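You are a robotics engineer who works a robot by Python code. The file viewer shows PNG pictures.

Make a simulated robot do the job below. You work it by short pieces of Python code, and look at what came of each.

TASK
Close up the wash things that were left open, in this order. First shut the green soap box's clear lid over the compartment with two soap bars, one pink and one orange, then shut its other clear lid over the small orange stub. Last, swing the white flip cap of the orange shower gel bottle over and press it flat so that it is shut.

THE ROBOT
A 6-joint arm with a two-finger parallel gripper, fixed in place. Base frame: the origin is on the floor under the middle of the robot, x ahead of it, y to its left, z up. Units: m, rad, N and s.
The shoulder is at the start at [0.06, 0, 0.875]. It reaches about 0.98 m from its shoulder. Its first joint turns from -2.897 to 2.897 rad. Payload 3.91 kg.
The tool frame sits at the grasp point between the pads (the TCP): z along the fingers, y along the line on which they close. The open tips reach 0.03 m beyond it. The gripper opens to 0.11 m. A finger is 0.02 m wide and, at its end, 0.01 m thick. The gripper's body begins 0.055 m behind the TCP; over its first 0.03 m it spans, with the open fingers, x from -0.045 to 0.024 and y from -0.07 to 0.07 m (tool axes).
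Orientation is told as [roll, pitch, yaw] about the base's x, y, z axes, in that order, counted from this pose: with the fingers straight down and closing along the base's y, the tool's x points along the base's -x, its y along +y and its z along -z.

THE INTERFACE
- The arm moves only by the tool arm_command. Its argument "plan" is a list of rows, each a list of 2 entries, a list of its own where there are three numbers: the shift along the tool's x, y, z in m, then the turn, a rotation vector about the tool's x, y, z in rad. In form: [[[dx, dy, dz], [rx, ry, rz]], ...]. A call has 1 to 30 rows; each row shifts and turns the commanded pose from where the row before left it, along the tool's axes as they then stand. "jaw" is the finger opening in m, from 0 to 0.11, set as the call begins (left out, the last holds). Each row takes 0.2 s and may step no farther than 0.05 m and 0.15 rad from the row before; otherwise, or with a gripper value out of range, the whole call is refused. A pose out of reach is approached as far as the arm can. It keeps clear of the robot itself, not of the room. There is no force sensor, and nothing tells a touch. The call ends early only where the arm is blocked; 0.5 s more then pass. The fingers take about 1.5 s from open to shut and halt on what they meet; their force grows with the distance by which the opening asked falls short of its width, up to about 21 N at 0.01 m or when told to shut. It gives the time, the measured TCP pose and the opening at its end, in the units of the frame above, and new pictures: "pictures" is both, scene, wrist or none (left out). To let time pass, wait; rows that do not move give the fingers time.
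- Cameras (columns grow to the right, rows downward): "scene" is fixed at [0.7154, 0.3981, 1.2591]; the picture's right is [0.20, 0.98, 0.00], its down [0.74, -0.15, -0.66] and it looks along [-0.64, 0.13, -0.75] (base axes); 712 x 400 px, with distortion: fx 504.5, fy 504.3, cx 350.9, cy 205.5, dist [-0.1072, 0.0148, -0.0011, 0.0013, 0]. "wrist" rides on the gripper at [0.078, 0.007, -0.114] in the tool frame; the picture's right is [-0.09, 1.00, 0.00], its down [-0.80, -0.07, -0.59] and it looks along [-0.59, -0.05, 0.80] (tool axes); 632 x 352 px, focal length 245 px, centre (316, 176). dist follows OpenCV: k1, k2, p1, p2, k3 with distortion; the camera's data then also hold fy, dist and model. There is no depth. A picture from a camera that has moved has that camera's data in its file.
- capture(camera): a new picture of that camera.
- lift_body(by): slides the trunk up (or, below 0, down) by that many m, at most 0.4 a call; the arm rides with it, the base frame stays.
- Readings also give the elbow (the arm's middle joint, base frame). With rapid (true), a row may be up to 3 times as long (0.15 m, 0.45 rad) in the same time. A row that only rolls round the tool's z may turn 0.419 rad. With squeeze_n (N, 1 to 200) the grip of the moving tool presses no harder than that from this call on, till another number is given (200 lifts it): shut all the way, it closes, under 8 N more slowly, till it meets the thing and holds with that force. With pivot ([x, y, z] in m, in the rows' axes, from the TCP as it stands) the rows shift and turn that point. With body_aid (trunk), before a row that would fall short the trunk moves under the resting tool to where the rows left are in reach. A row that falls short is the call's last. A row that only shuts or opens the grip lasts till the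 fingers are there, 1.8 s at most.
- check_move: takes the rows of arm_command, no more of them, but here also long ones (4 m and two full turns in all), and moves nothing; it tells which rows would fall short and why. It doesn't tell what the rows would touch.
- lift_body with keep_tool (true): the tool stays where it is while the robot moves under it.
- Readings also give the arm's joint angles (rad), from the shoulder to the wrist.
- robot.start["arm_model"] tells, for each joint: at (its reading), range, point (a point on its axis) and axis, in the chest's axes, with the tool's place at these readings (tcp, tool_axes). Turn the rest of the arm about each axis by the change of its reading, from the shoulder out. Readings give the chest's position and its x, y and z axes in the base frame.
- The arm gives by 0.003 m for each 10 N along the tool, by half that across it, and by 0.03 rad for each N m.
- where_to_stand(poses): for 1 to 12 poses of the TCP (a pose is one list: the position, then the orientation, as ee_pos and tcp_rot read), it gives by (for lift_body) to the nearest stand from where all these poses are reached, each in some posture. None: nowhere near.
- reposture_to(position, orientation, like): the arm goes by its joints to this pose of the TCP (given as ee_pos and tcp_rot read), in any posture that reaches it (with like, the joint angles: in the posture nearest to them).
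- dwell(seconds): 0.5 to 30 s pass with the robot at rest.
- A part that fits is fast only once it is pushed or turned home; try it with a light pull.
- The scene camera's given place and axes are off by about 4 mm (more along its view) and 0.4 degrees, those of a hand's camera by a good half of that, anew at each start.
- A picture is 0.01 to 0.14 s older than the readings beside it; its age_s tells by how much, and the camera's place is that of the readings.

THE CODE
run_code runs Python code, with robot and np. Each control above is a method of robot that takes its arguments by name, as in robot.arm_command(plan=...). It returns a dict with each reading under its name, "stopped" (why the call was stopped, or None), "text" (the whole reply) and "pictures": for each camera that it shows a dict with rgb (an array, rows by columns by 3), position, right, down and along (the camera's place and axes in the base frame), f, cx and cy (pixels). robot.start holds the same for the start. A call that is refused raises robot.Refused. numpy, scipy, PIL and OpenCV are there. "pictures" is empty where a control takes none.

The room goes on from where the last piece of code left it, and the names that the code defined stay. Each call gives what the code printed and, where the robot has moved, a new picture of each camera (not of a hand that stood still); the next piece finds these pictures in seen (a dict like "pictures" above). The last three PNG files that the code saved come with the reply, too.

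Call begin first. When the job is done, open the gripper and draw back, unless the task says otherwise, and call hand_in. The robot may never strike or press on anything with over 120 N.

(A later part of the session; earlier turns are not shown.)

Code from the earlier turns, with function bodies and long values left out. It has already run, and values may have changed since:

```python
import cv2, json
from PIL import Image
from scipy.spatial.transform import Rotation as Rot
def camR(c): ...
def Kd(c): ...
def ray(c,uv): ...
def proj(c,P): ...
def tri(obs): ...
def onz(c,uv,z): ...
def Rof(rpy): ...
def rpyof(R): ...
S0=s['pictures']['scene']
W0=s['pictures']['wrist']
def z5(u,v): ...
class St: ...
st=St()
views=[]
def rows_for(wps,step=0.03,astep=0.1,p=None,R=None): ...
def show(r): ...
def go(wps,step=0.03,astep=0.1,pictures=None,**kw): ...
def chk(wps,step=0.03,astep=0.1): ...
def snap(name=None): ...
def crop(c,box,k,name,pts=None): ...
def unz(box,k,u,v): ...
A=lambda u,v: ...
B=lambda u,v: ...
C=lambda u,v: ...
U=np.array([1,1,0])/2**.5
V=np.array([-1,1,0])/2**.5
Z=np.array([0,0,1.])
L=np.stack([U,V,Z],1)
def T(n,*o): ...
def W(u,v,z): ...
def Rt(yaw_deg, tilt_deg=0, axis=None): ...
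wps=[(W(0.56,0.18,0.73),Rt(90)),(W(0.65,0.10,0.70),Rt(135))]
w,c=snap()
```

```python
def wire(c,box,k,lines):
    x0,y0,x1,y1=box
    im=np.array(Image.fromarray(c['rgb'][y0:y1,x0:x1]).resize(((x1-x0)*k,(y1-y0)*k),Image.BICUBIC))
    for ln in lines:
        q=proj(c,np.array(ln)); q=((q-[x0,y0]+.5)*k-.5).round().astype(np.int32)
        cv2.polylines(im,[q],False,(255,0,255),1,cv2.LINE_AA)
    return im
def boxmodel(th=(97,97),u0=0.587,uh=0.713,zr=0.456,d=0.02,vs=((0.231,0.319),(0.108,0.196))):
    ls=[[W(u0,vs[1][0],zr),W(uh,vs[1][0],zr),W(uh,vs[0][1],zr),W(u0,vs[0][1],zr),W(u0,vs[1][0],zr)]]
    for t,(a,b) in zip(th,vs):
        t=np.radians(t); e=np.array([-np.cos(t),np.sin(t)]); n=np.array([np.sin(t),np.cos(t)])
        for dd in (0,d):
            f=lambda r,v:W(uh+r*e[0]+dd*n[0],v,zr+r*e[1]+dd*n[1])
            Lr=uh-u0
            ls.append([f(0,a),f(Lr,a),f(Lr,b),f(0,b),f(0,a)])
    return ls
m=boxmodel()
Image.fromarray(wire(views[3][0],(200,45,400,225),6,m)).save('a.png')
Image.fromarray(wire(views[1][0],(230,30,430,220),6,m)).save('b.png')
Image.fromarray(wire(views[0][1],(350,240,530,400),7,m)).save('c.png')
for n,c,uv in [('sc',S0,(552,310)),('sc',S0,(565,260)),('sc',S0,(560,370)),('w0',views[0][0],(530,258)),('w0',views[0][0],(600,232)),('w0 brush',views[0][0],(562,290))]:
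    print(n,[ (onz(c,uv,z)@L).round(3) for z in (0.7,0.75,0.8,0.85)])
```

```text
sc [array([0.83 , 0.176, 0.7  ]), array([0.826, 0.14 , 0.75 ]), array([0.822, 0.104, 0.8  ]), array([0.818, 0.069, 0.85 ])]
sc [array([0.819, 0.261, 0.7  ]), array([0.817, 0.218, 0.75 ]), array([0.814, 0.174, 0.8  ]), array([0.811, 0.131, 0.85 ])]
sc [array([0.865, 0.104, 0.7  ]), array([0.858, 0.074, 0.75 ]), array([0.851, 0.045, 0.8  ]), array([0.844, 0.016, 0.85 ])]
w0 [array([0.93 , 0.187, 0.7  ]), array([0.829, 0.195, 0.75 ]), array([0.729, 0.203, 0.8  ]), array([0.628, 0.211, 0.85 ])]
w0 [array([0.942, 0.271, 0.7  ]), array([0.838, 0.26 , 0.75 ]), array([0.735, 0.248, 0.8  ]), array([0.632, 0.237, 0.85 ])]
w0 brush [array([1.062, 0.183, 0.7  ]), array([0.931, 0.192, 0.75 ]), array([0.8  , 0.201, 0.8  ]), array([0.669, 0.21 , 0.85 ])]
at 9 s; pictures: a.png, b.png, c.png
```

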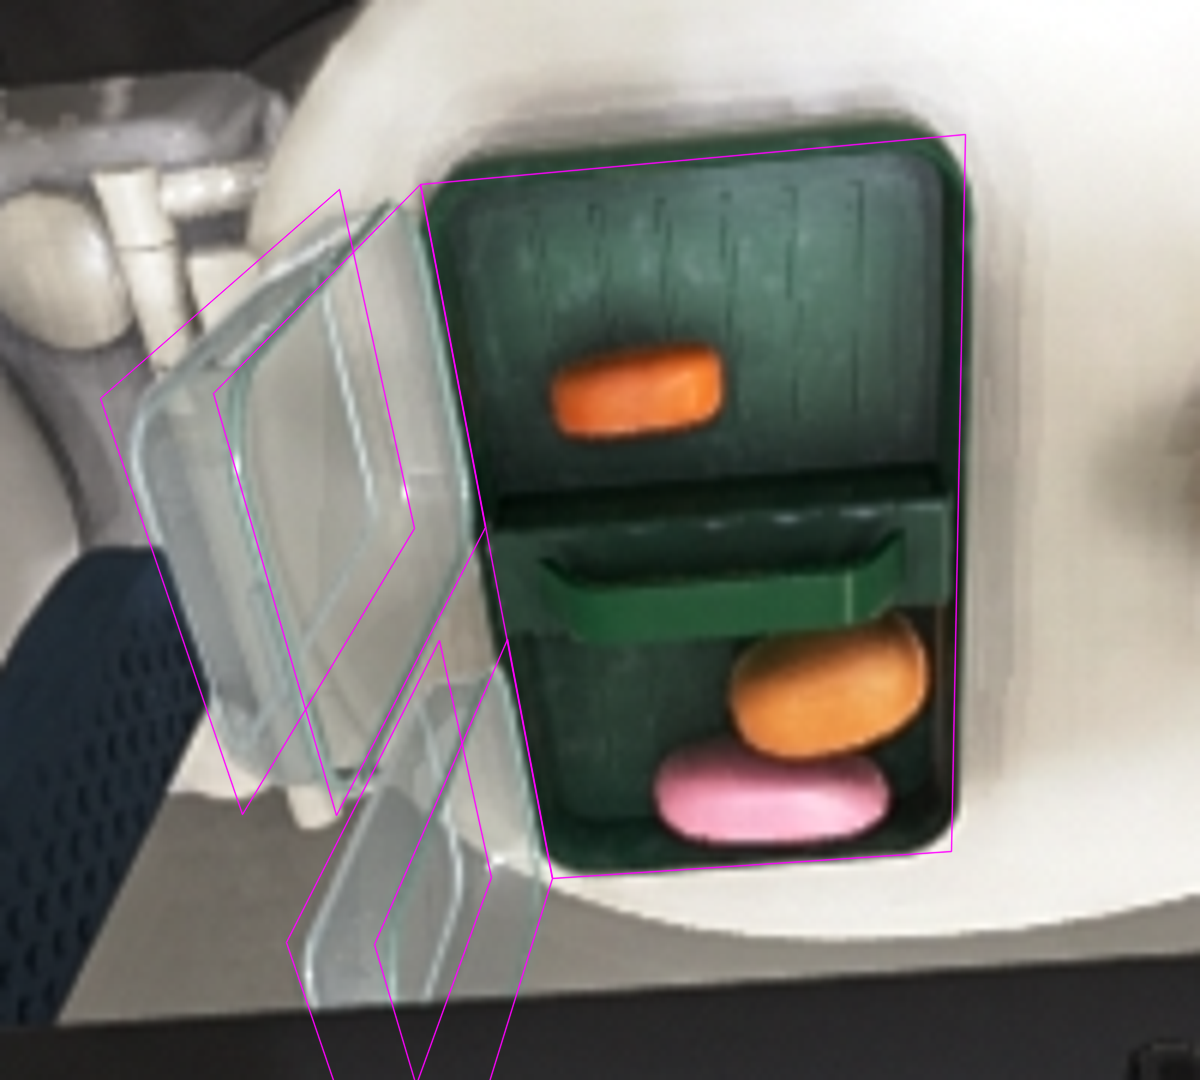

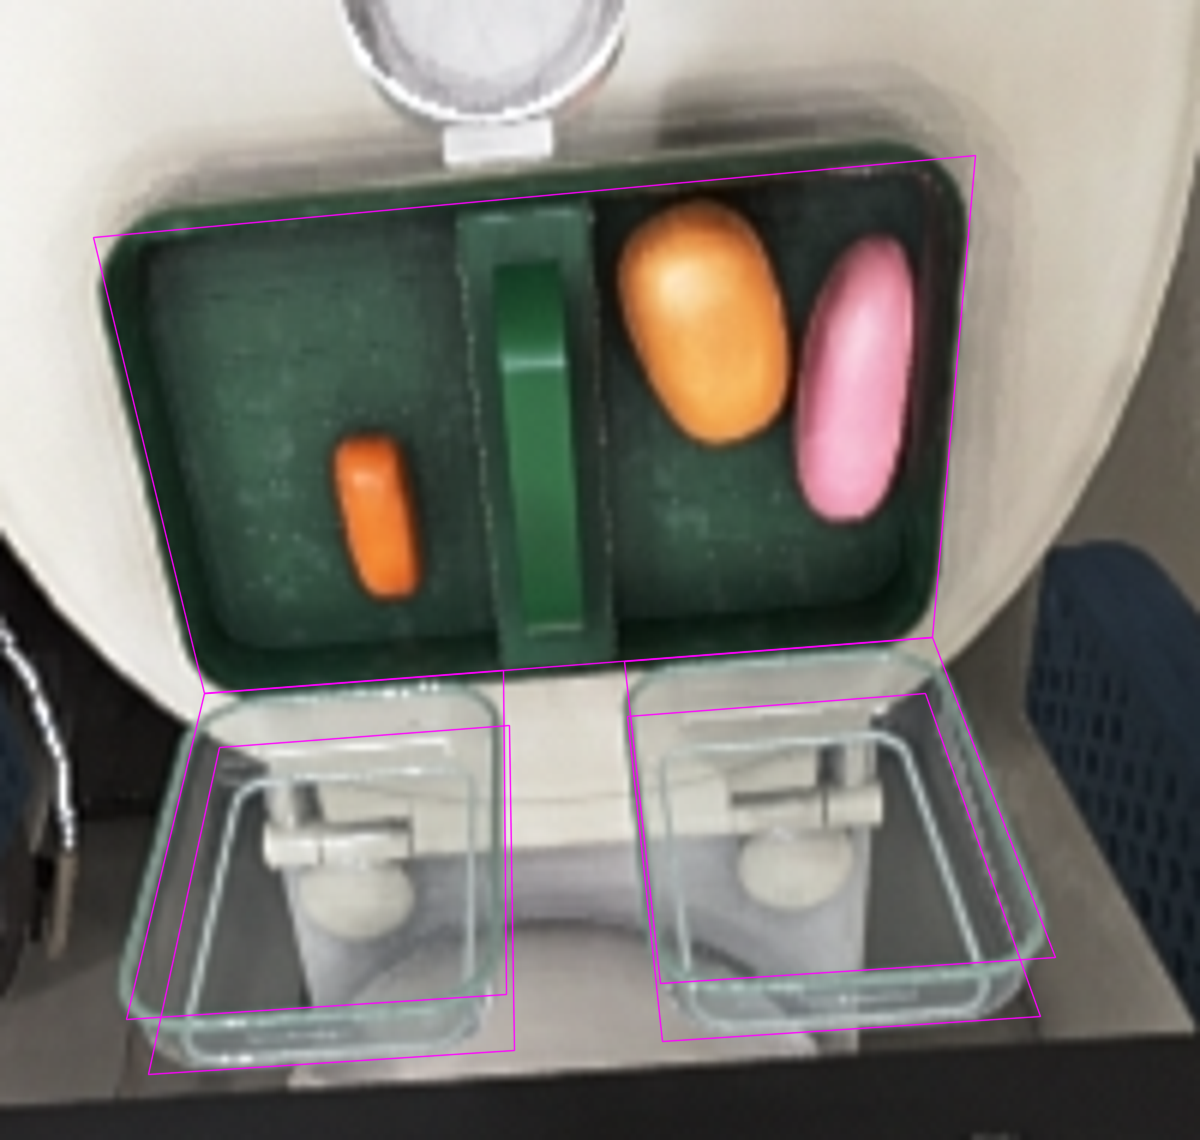

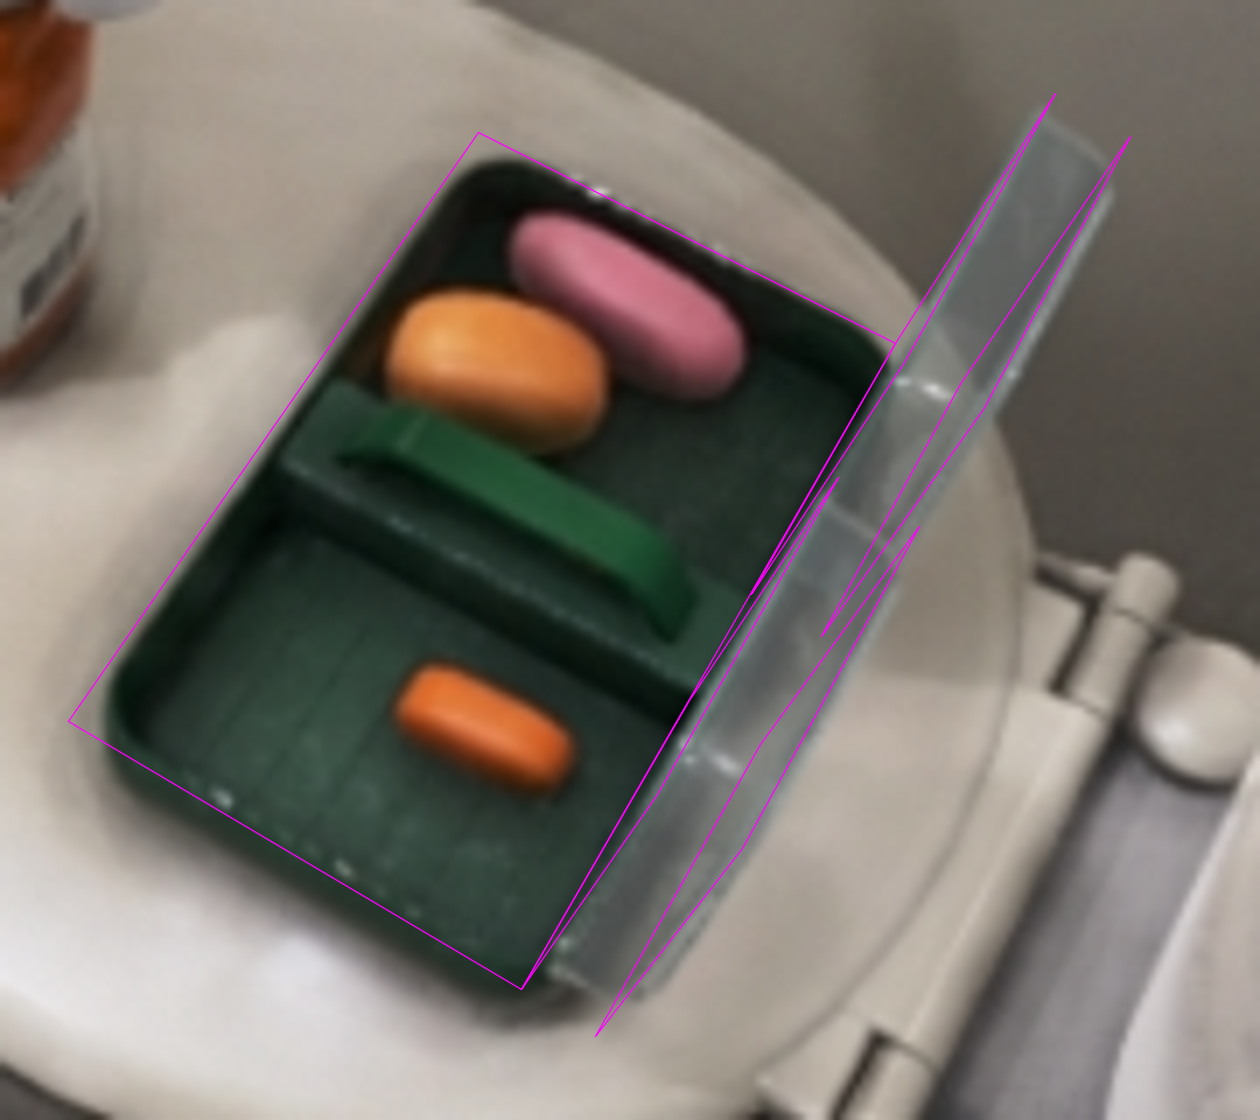

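```python
R1=Rt(135,6)
def tipto(u,v,z,R): return (W(u,v,z)-0.03*R[:,2],R)
wps=[tipto(0.68,0.24,0.66,R1),tipto(0.727,0.277,0.61,R1)]
chk(wps+[tipto(0.727,0.277,0.55,R1)])
r=go(wps,jaw=0.06); w,c=snap()
m=boxmodel(th=(95,95),u0=0.589,uh=0.716)
Image.fromarray(wire(w,(166,0,466,220),4,m)).save('a.png')
crop(c,(380,120,600,400),4,'b.png')
```

```text
every row is in reach
t 10.9 pos [0.3159, 0.7053, 0.6428] rot [-0.107, 0.0, 2.356] w 0.0602 stop None q [-1.236, 1.197, 0.0, 0.859, -0.056, 0.99, -1.091] elb [0.1862, 0.3653, 0.987] err [-0.0001 -0.0024  0.003 ]
view 4
at 11 s; pictures: scene, wrist, a.png, b.png
```

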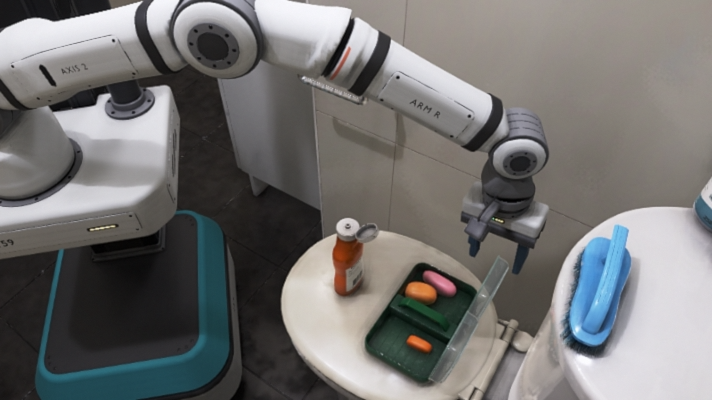

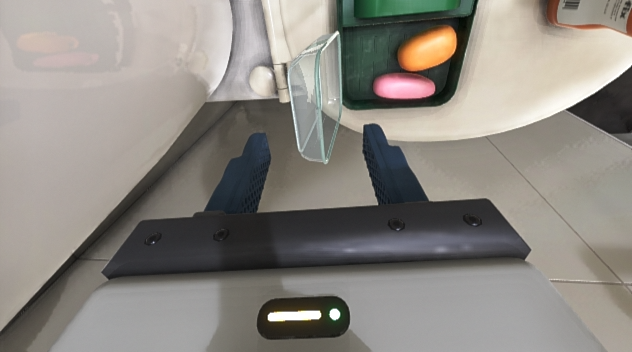

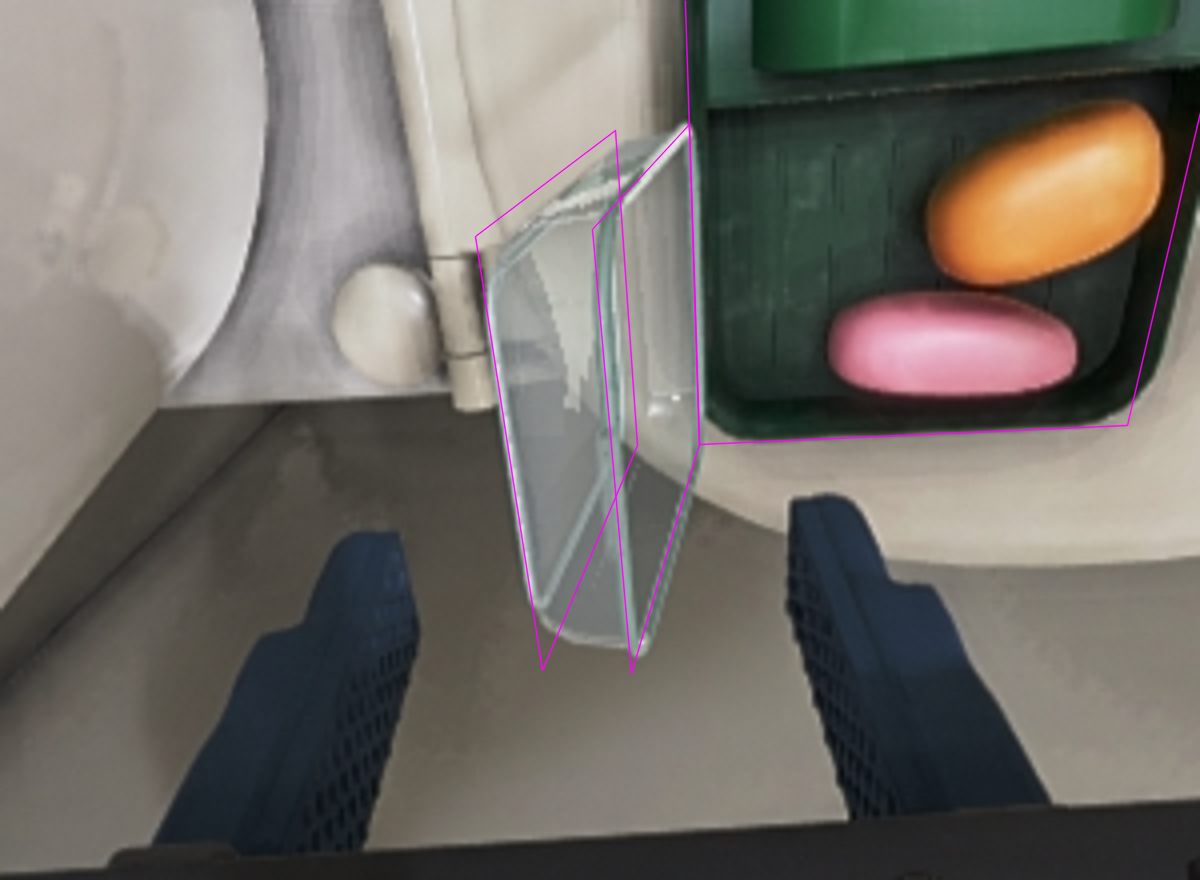

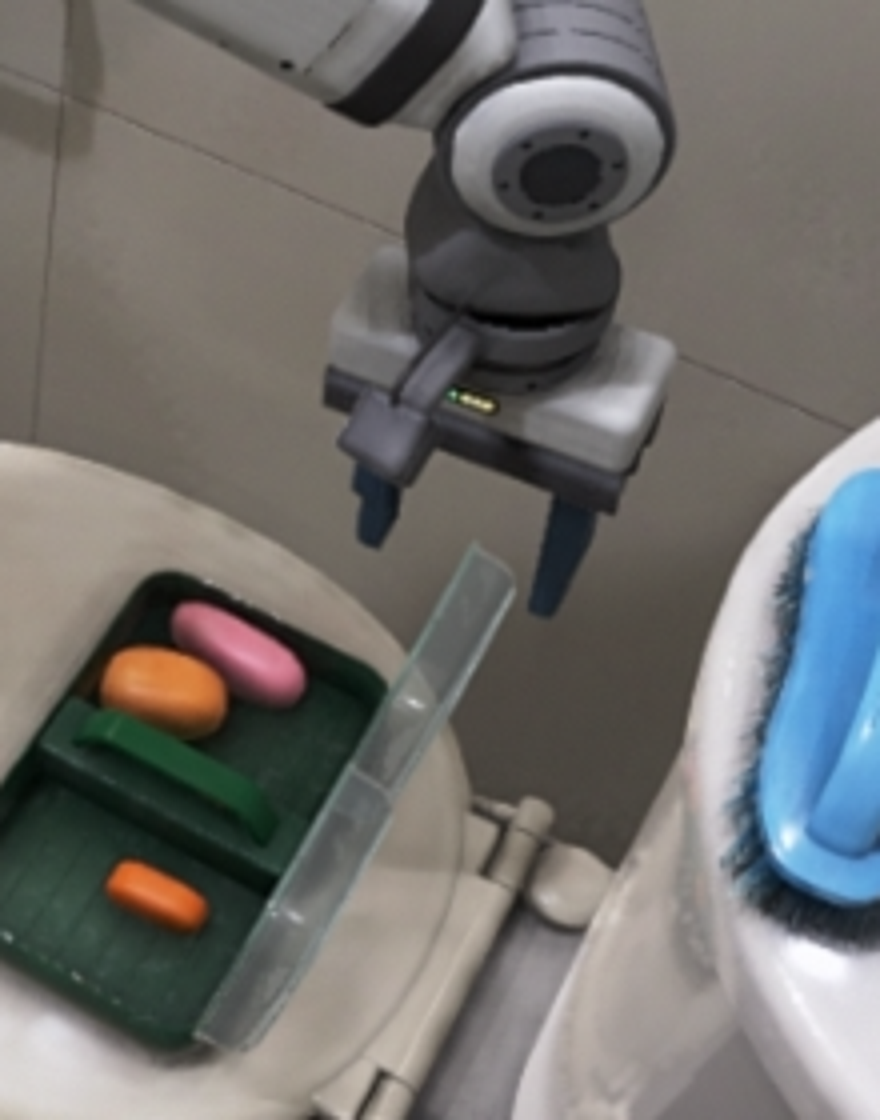

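```python
r=go([tipto(0.729,0.277,0.545,R1)],step=0.015)
r=go([tipto(0.68,0.277,0.542,R1)],step=0.006); w,c=snap()
m=boxmodel(th=(72,95),u0=0.589,uh=0.716)
Image.fromarray(wire(w,(166,0,466,220),4,m)).save('a.png')
Image.fromarray(wire(c,(340,180,560,400),5,m)).save('b.png')
```

```text
t 12.4 pos [0.315, 0.706, 0.5746] rot [-0.109, 0.0, 2.356] w 0.0602 stop None q [-1.236, 1.312, 0.0, 0.81, -0.059, 0.923, -1.086] elb [0.1908, 0.3734, 0.9401] err [-0.0024 -0.0031 -0.0002]
t 14.5 pos [0.282, 0.6734, 0.572] rot [-0.111, 0.0, 2.354] w 0.0602 stop None q [-1.267, 1.185, 0.0, 1.1, -0.073, 0.761, -1.038] elb [0.1769, 0.3666, 0.989] err [-0.0007 -0.0011  0.0002]
view 5
at 14 s; pictures: scene, wrist, a.png, b.png
```

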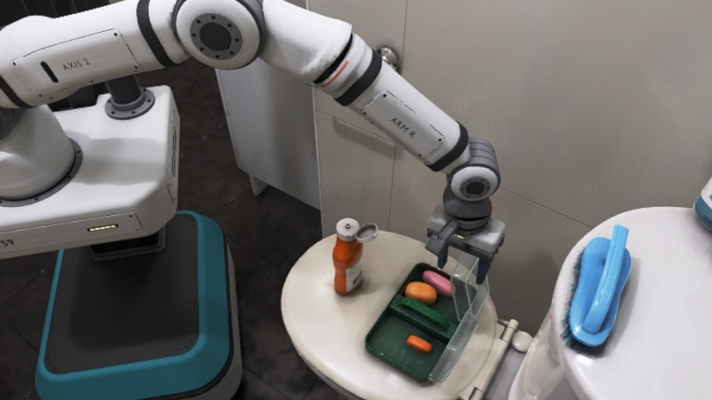

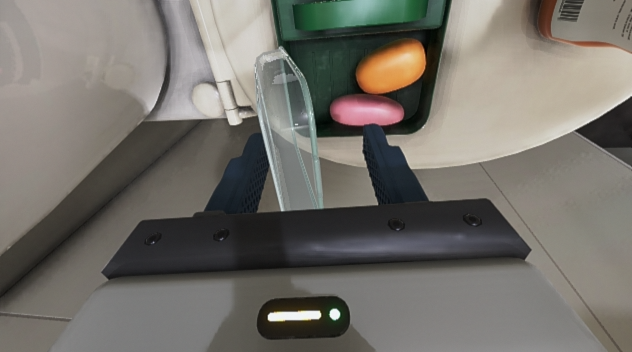

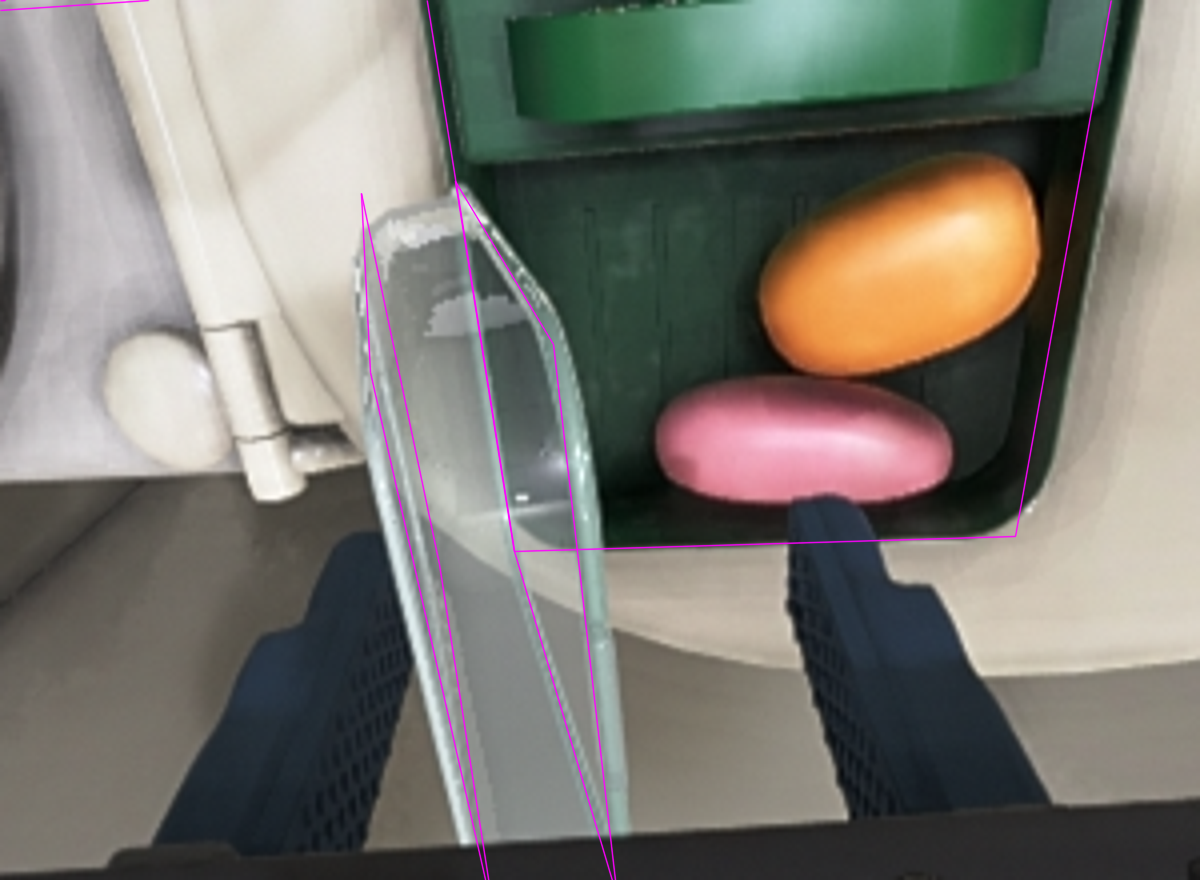

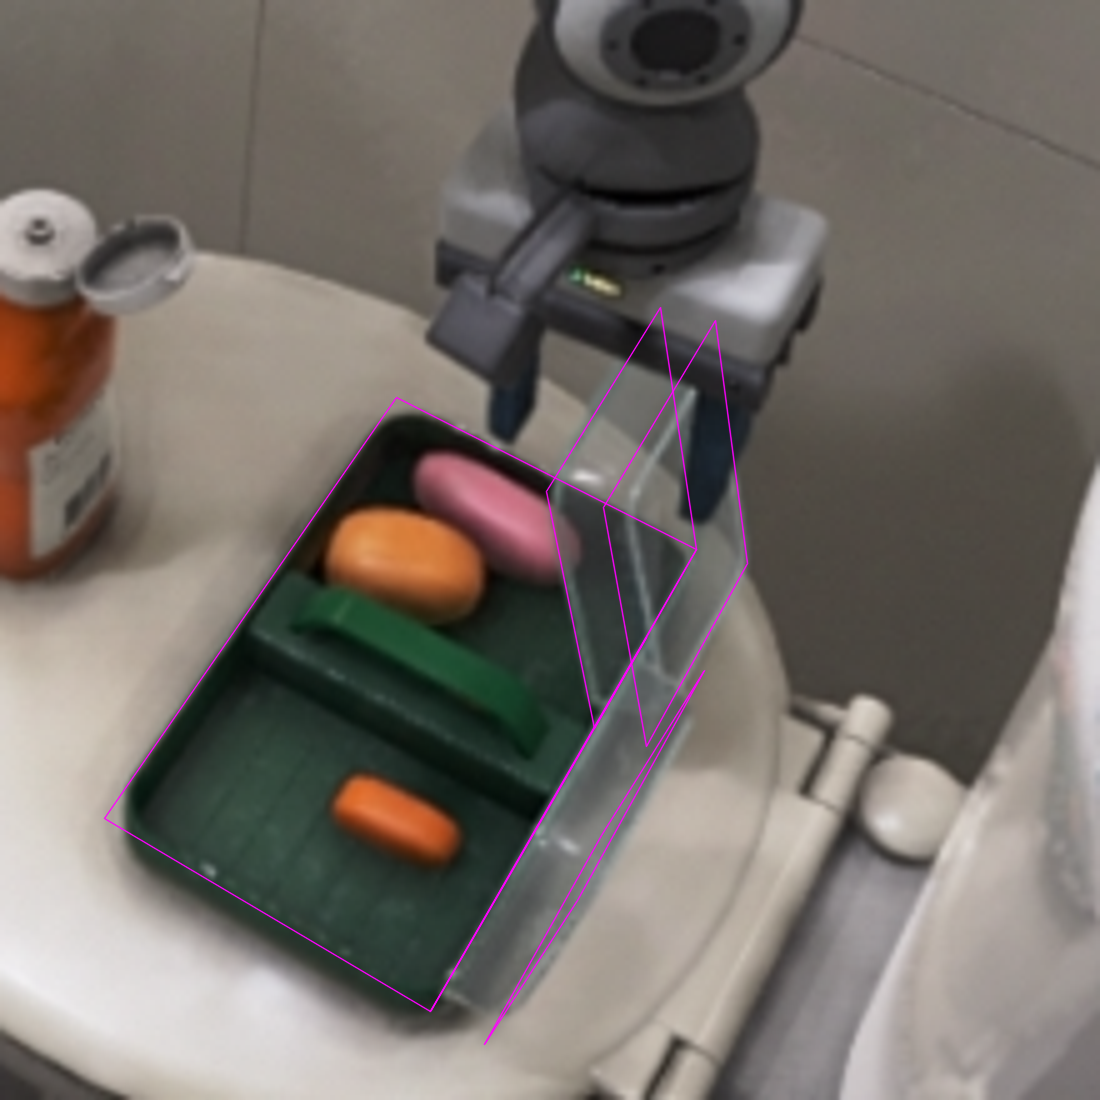

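```python
r=go([tipto(0.64,0.277,0.539,R1)],step=0.006); 
w,c=snap(); m=boxmodel(th=(50,95),u0=0.589,uh=0.716)
Image.fromarray(wire(c,(340,180,560,400),5,m)).save('a.png')
R2=Rt(135,-6)
r=go([tipto(0.645,0.277,0.55,R1),tipto(0.66,0.277,0.60,R2)],step=0.015)
r=go([(st.p,None)],jaw=0.0); robot.dwell(seconds=0.5)
w,c=snap()
Image.fromarray(wire(w,(166,0,466,220),4,m)).save('b.png')
```

```text
t 16.2 pos [0.2534, 0.6448, 0.5699] rot [-0.111, 0.0, 2.356] w 0.0602 stop None q [-1.295, 1.107, 0.0, 1.288, -0.087, 0.653, -0.993] elb [0.1612, 0.362, 1.0184] err [-0.0011 -0.0014  0.0011]
view 6
t 17.7 pos [0.2723, 0.664, 0.6309] rot [0.1, -0.001, 2.356] w 0.0602 stop None q [-1.248, 1.159, 0.0, 0.972, 0.052, 1.098, -1.134] elb [0.1832, 0.3603, 1.0004] err [-0.0007 -0.0008  0.0011]
t 18.8 pos [0.2724, 0.6642, 0.6305] rot [0.1, -0.001, 2.356] w 0.0 stop None q [-1.248, 1.161, 0.0, 0.97, 0.052, 1.1, -1.134] elb [0.1832, 0.3603, 1.0004] err [-0.0006 -0.0006  0.0007]
view 7
at 19 s; pictures: scene, wrist, a.png, b.png
```

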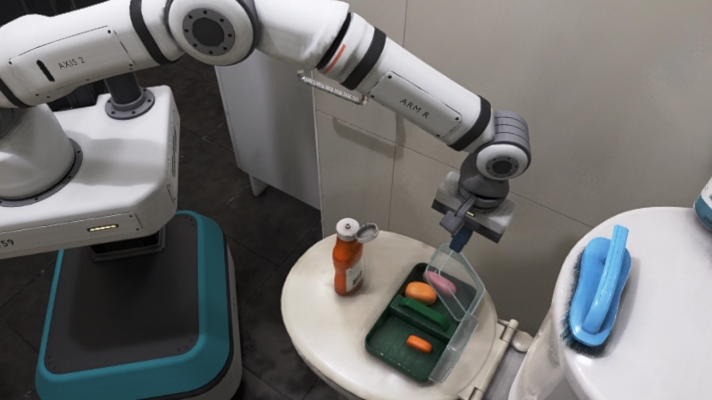

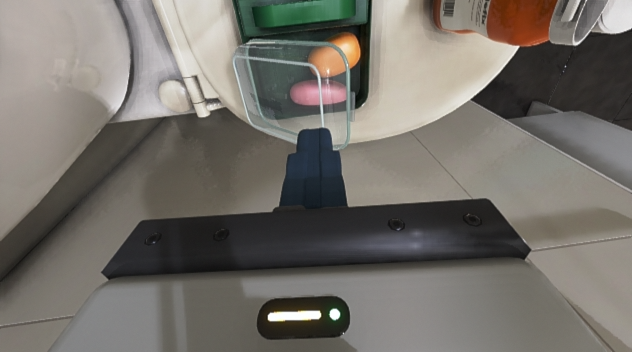

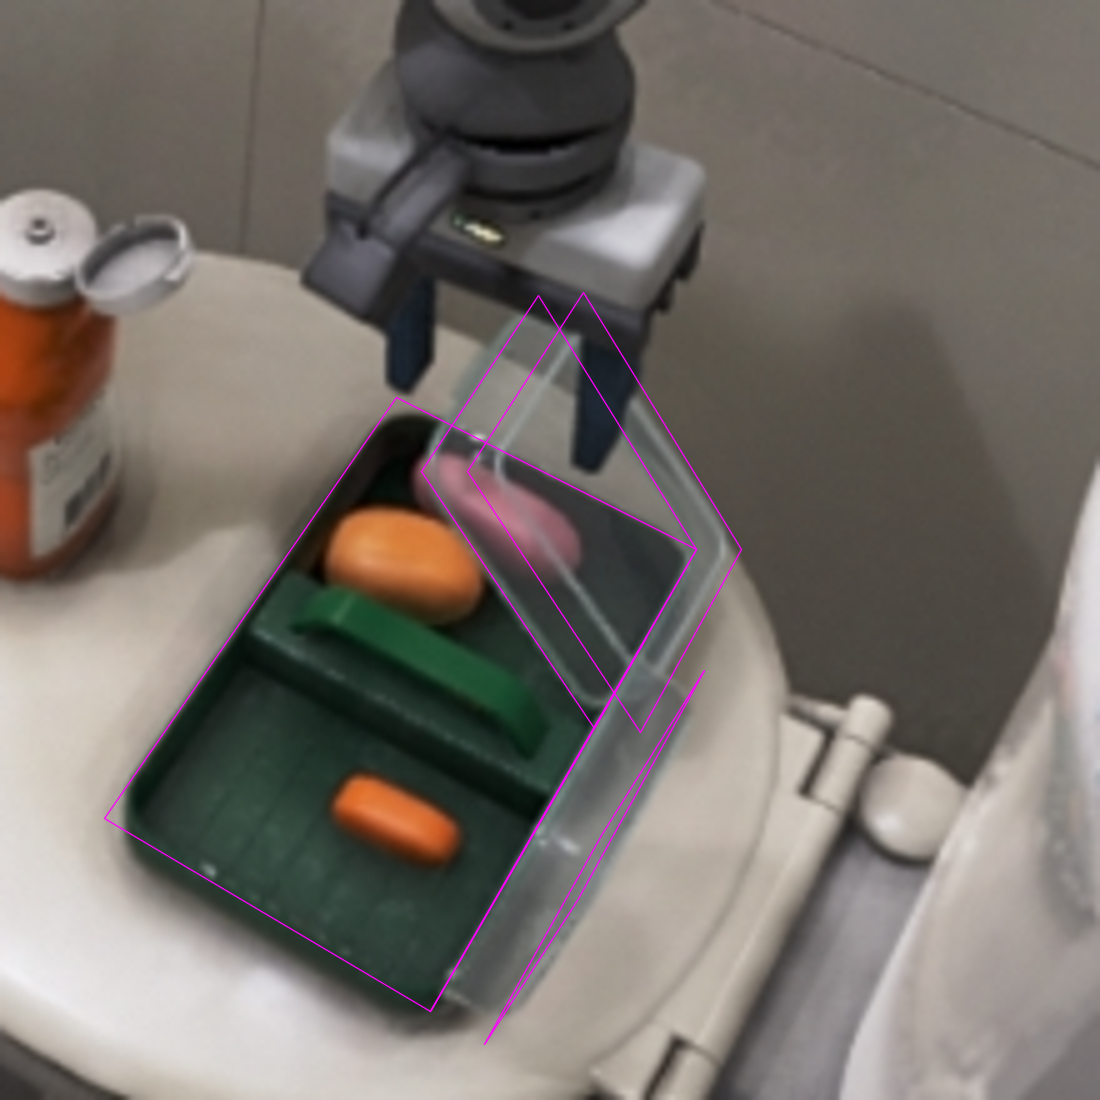

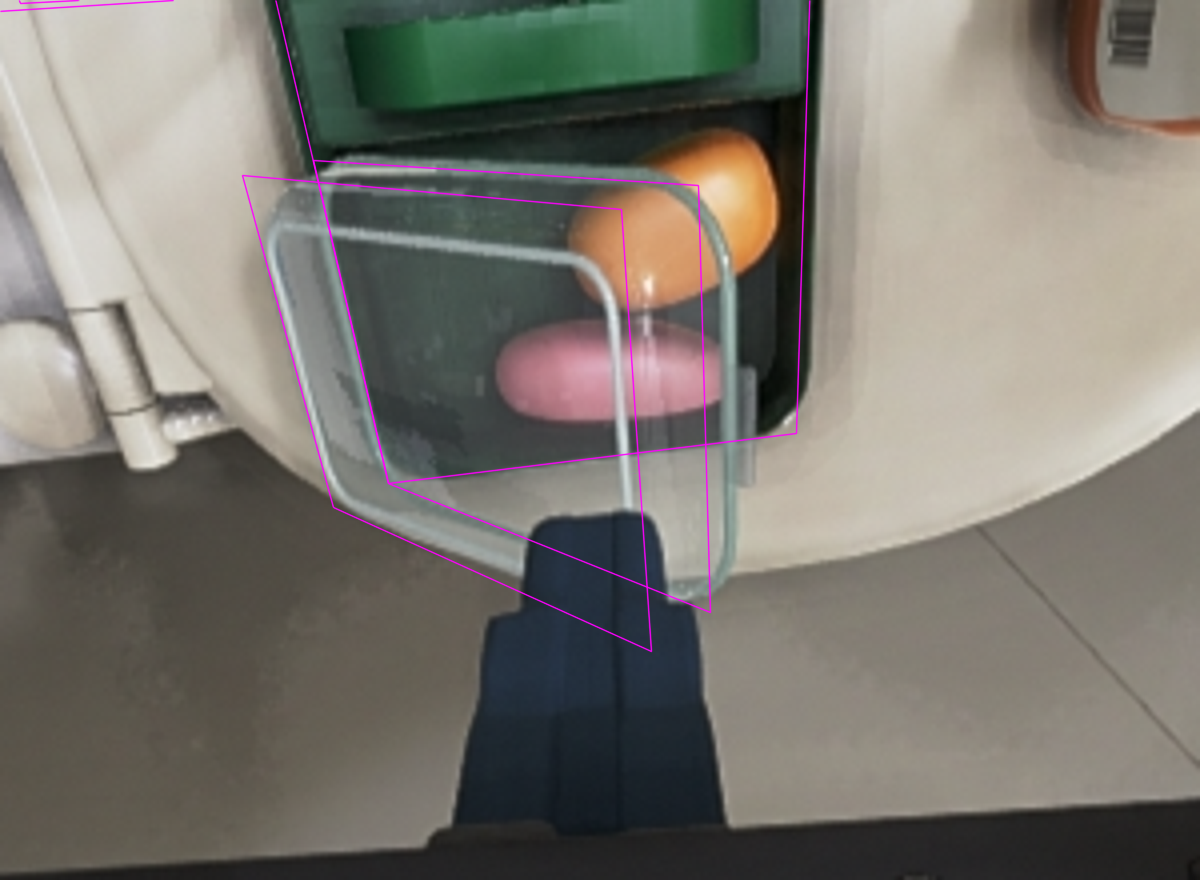

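```python
def arc(th,v,R,r=0.103,d=0.02,uh=0.716,zr=0.456):
    t=np.radians(th)
    return tipto(uh-r*np.cos(t)+d*np.sin(t)+0.009,v,zr+r*np.sin(t)+d*np.cos(t),R)
r=go([arc(58,0.277,R2,r=0.11)],step=0.015)
r=go([arc(t,0.277,R2) for t in np.arange(52,5,-3)],step=0.01)
w,c=snap(); m=boxmodel(th=(7,95),u0=0.589,uh=0.716)
Image.fromarray(wire(c,(340,180,560,400),5,m)).save('a.png')
Image.fromarray(wire(w,(126,0,466,220),4,m)).save('b.png')
```

```text
t 20.5 pos [0.2901, 0.6798, 0.5912] rot [0.101, -0.001, 2.356] w 0.0 stop None q [-1.232, 1.306, 0.0, 0.78, 0.049, 1.148, -1.147] elb [0.1908, 0.373, 0.943] err [ 0.0003 -0.0017  0.0015]
t 24.1 pos [0.2498, 0.6389, 0.5194] rot [0.1, -0.001, 2.356] w 0.0 stop None q [-1.269, 1.274, 0.0, 1.073, 0.063, 0.883, -1.129] elb [0.1737, 0.3761, 0.9549] err [ 0.0014 -0.0013  0.0012]
view 8
at 24 s; pictures: scene, wrist, a.png, b.png
```

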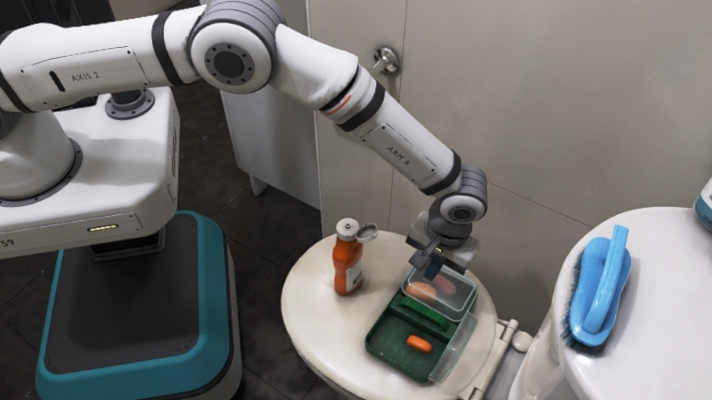

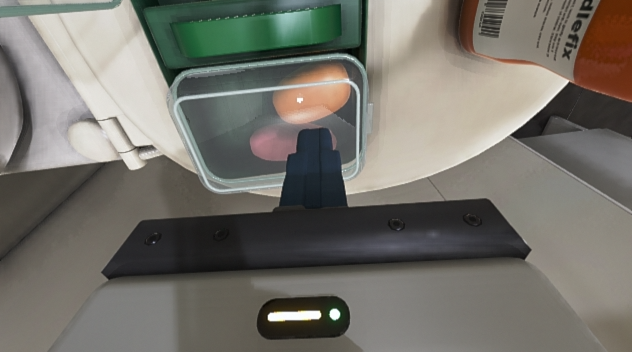

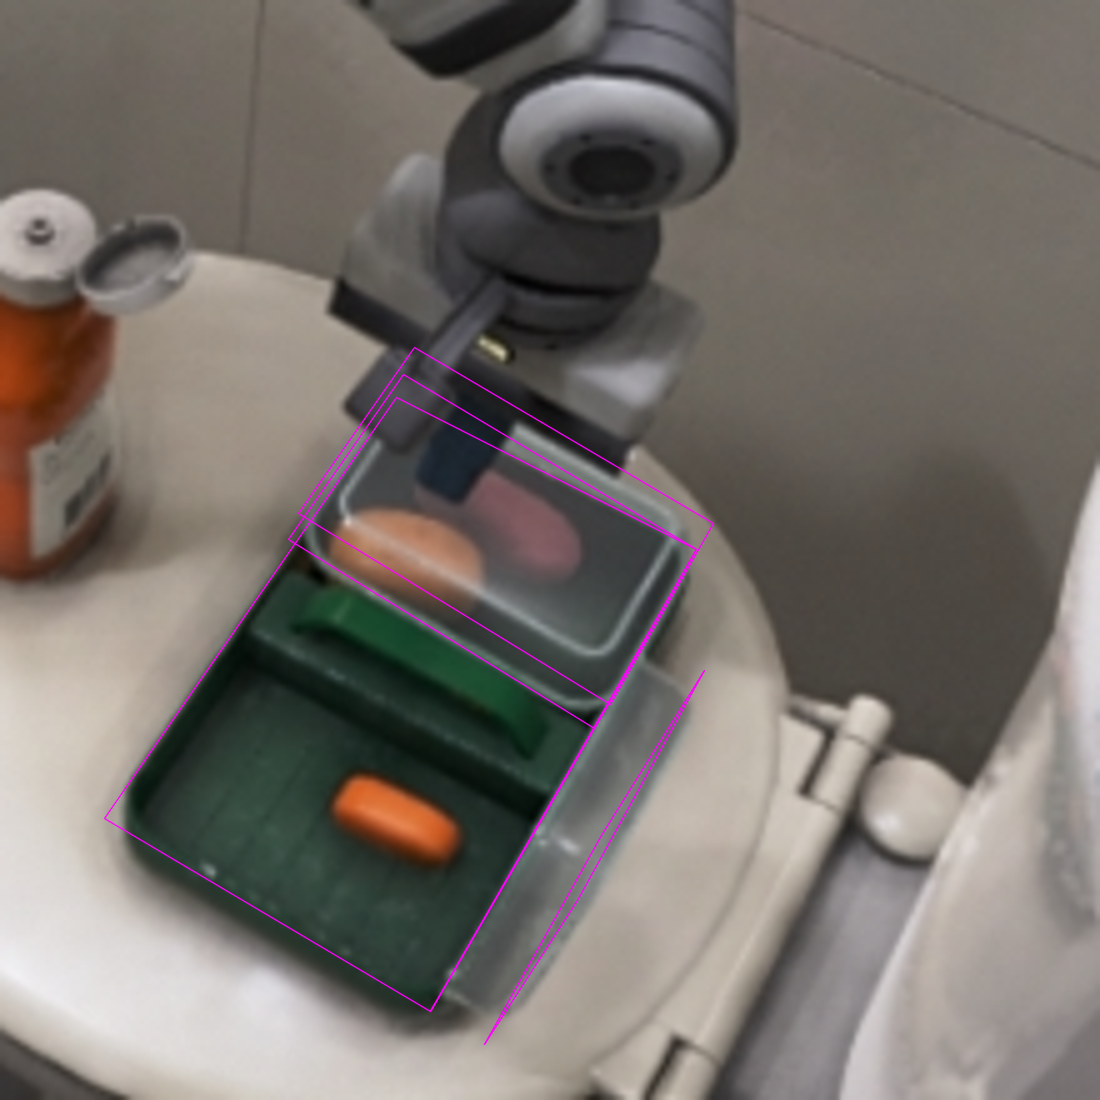

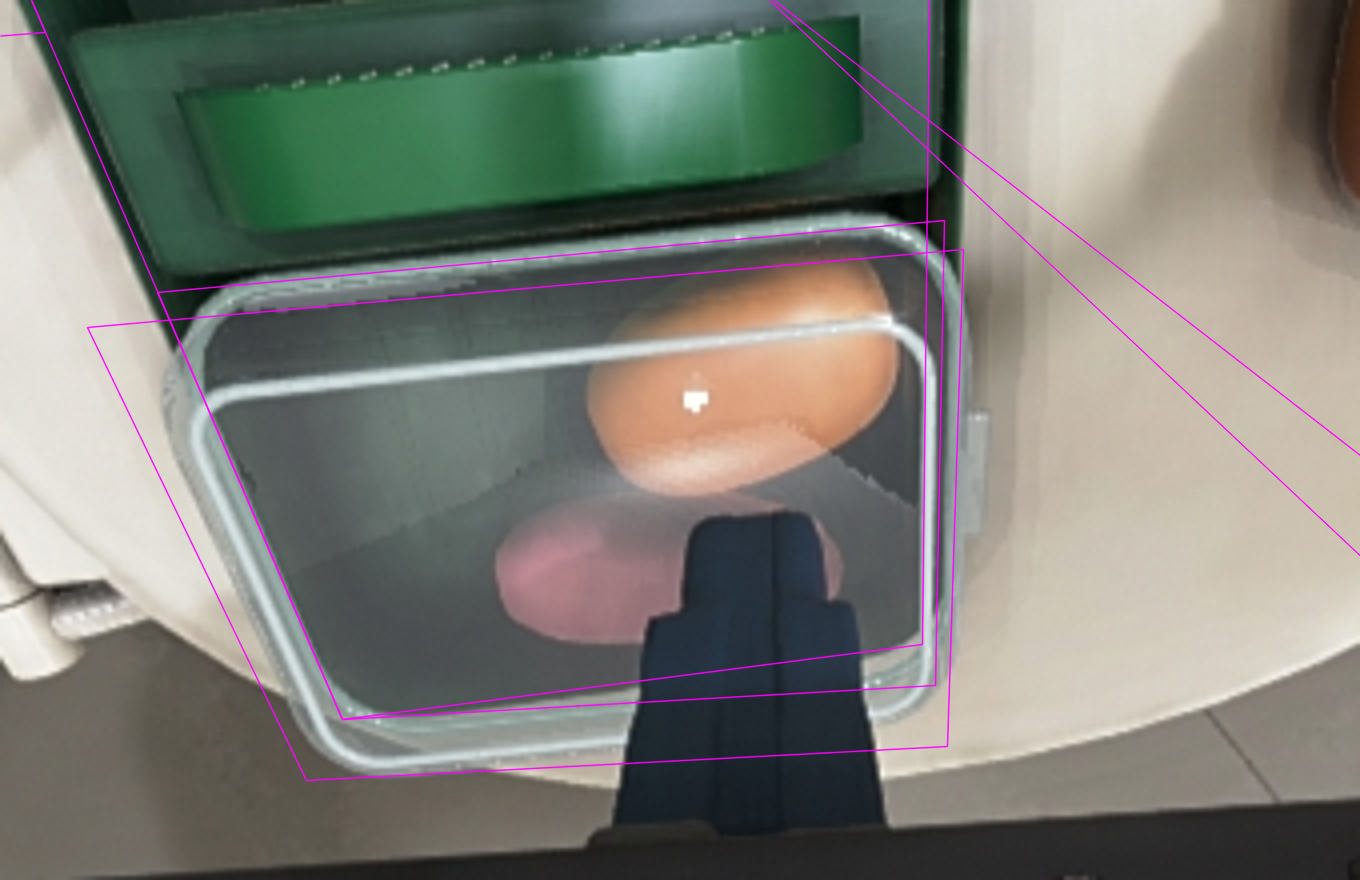

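```python
def tipnow(r=None):
    r=r or st.last
    return (np.array(r['ee_pos'])+0.03*Rof(r['tcp_rot'])[:,2])@L
def press(u,v,R,zs,lim=0.003,box=(380,240,500,340)):
    ims=[];e0=None
    for z in zs:
        rows,p,Rn=rows_for([tipto(u,v,z,R)],0.004)
        r=robot.arm_command(plan=rows+[[[0,0,0],[0,0,0]]],pictures='both'); st.last=r; st.p,st.R=p,Rn
        t=tipnow(r); e=t[2]-z
        e0=e if e0 is None else min(e0,e)
        print(round(z,4),t,round(e,4),r['tcp_rot'],r['stopped'])
        ims.append(r['pictures'])
        if r['stopped'] or e-e0>lim: break
    return ims
def sheet(ims,cam,box,k,name,cols=4):
    x0,y0,x1,y1=box
    t=[np.array(Image.fromarray(i[cam]['rgb'][y0:y1,x0:x1]).resize(((x1-x0)*k,(y1-y0)*k),Image.BICUBIC)) for i in ims]
    while len(t)%cols: t.append(np.zeros_like(t[0]))
    Image.fromarray(np.vstack([np.hstack(t[i:i+cols]) for i in range(0,len(t),cols)])).save(name)
ims=press(0.62,0.277,R2,np.arange(0.486,0.4695,-0.002),lim=0.002)
sheet(ims,'wrist',(290,40,390,190),3,'a.png',5)
sheet(ims,'scene',(385,255,455,325),4,'b.png',5)
```

```text
0.486 [0.62   0.2775 0.4857] -0.0003 [0.1, -0.001, 2.356] None
0.484 [0.6199 0.2773 0.4853] 0.0013 [0.1, -0.001, 2.356] None
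0.482 [0.6207 0.2766 0.4851] 0.0031 [0.1, -0.001, 2.356] None
at 26 s; pictures: scene, wrist, a.png, b.png
```

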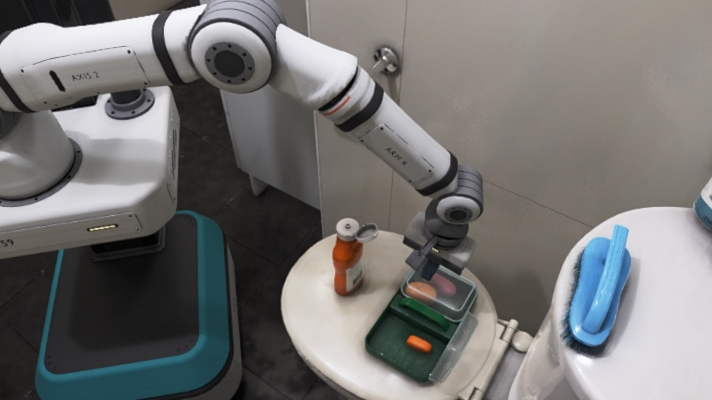

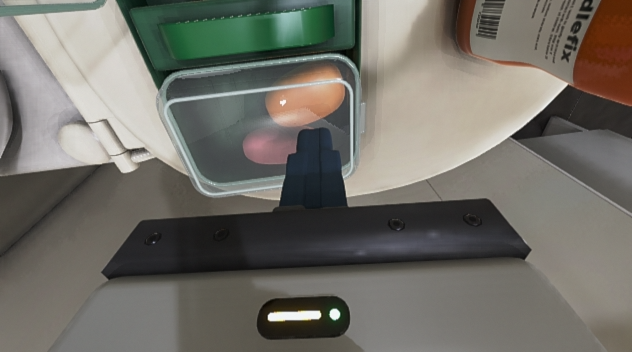

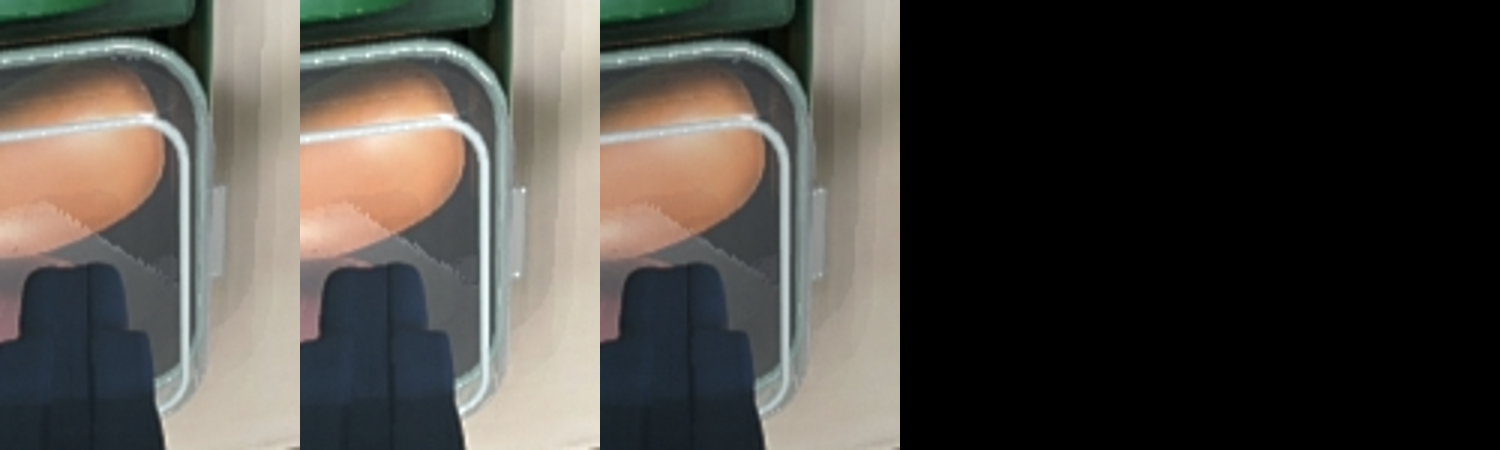

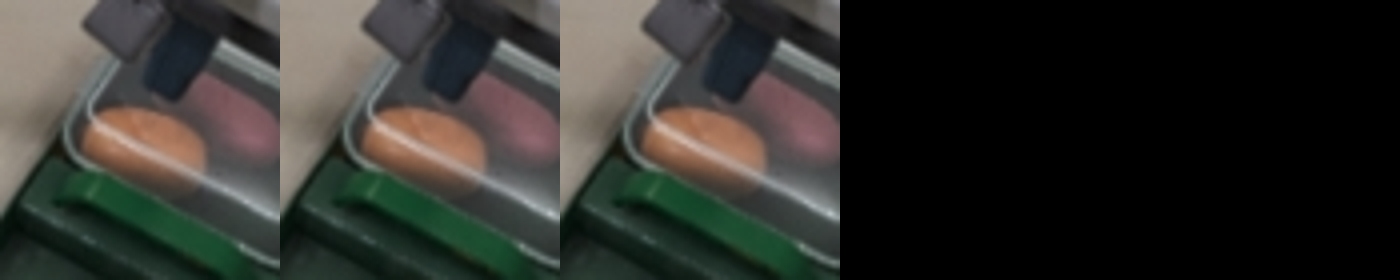

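```python
A=lambda u,v:(views[8][0],unz((126,0),4,u,v))
C=lambda u,v:(views[8][1],unz((340,180),5,u,v))
T('top front in',A(915,335),C(343,503))
T('top back in',A(205,408),C(597,655))
T('top back out',A(345,755),C(672,520))
T('rim front in',A(920,237),C(307,535))
T('rim back in',A(200,315),C(597,706))
T('div f+',A(935,185),C(290,570))
w,c=snap()
crop(w,(140,0,400,210),5,'a.png'); crop(c,(380,240,490,340),10,'b.png')
```

```text
top front in [0.2571 0.5958 0.4985] uvz [0.6031 0.2395 0.4985] [0.0024 0.0024]
top back in [0.3266 0.6721 0.4782] uvz [0.7062 0.2443 0.4782] [0.0005 0.0005]
top back out [0.2808 0.7172 0.4821] uvz [0.7057 0.3086 0.4821] [0.0007 0.0007]
rim front in [0.2584 0.5851 0.4809] uvz [0.5965 0.231  0.4809] [0.0006 0.0006]
rim back in [0.336  0.671  0.4568] uvz [0.7121 0.2369 0.4568] [0.0022 0.0022]
div f+ [0.2566 0.5792 0.4582] uvz [0.591  0.2281 0.4582] [0.0027 0.0027]
view 9
at 26 s; pictures: a.png, b.png
```

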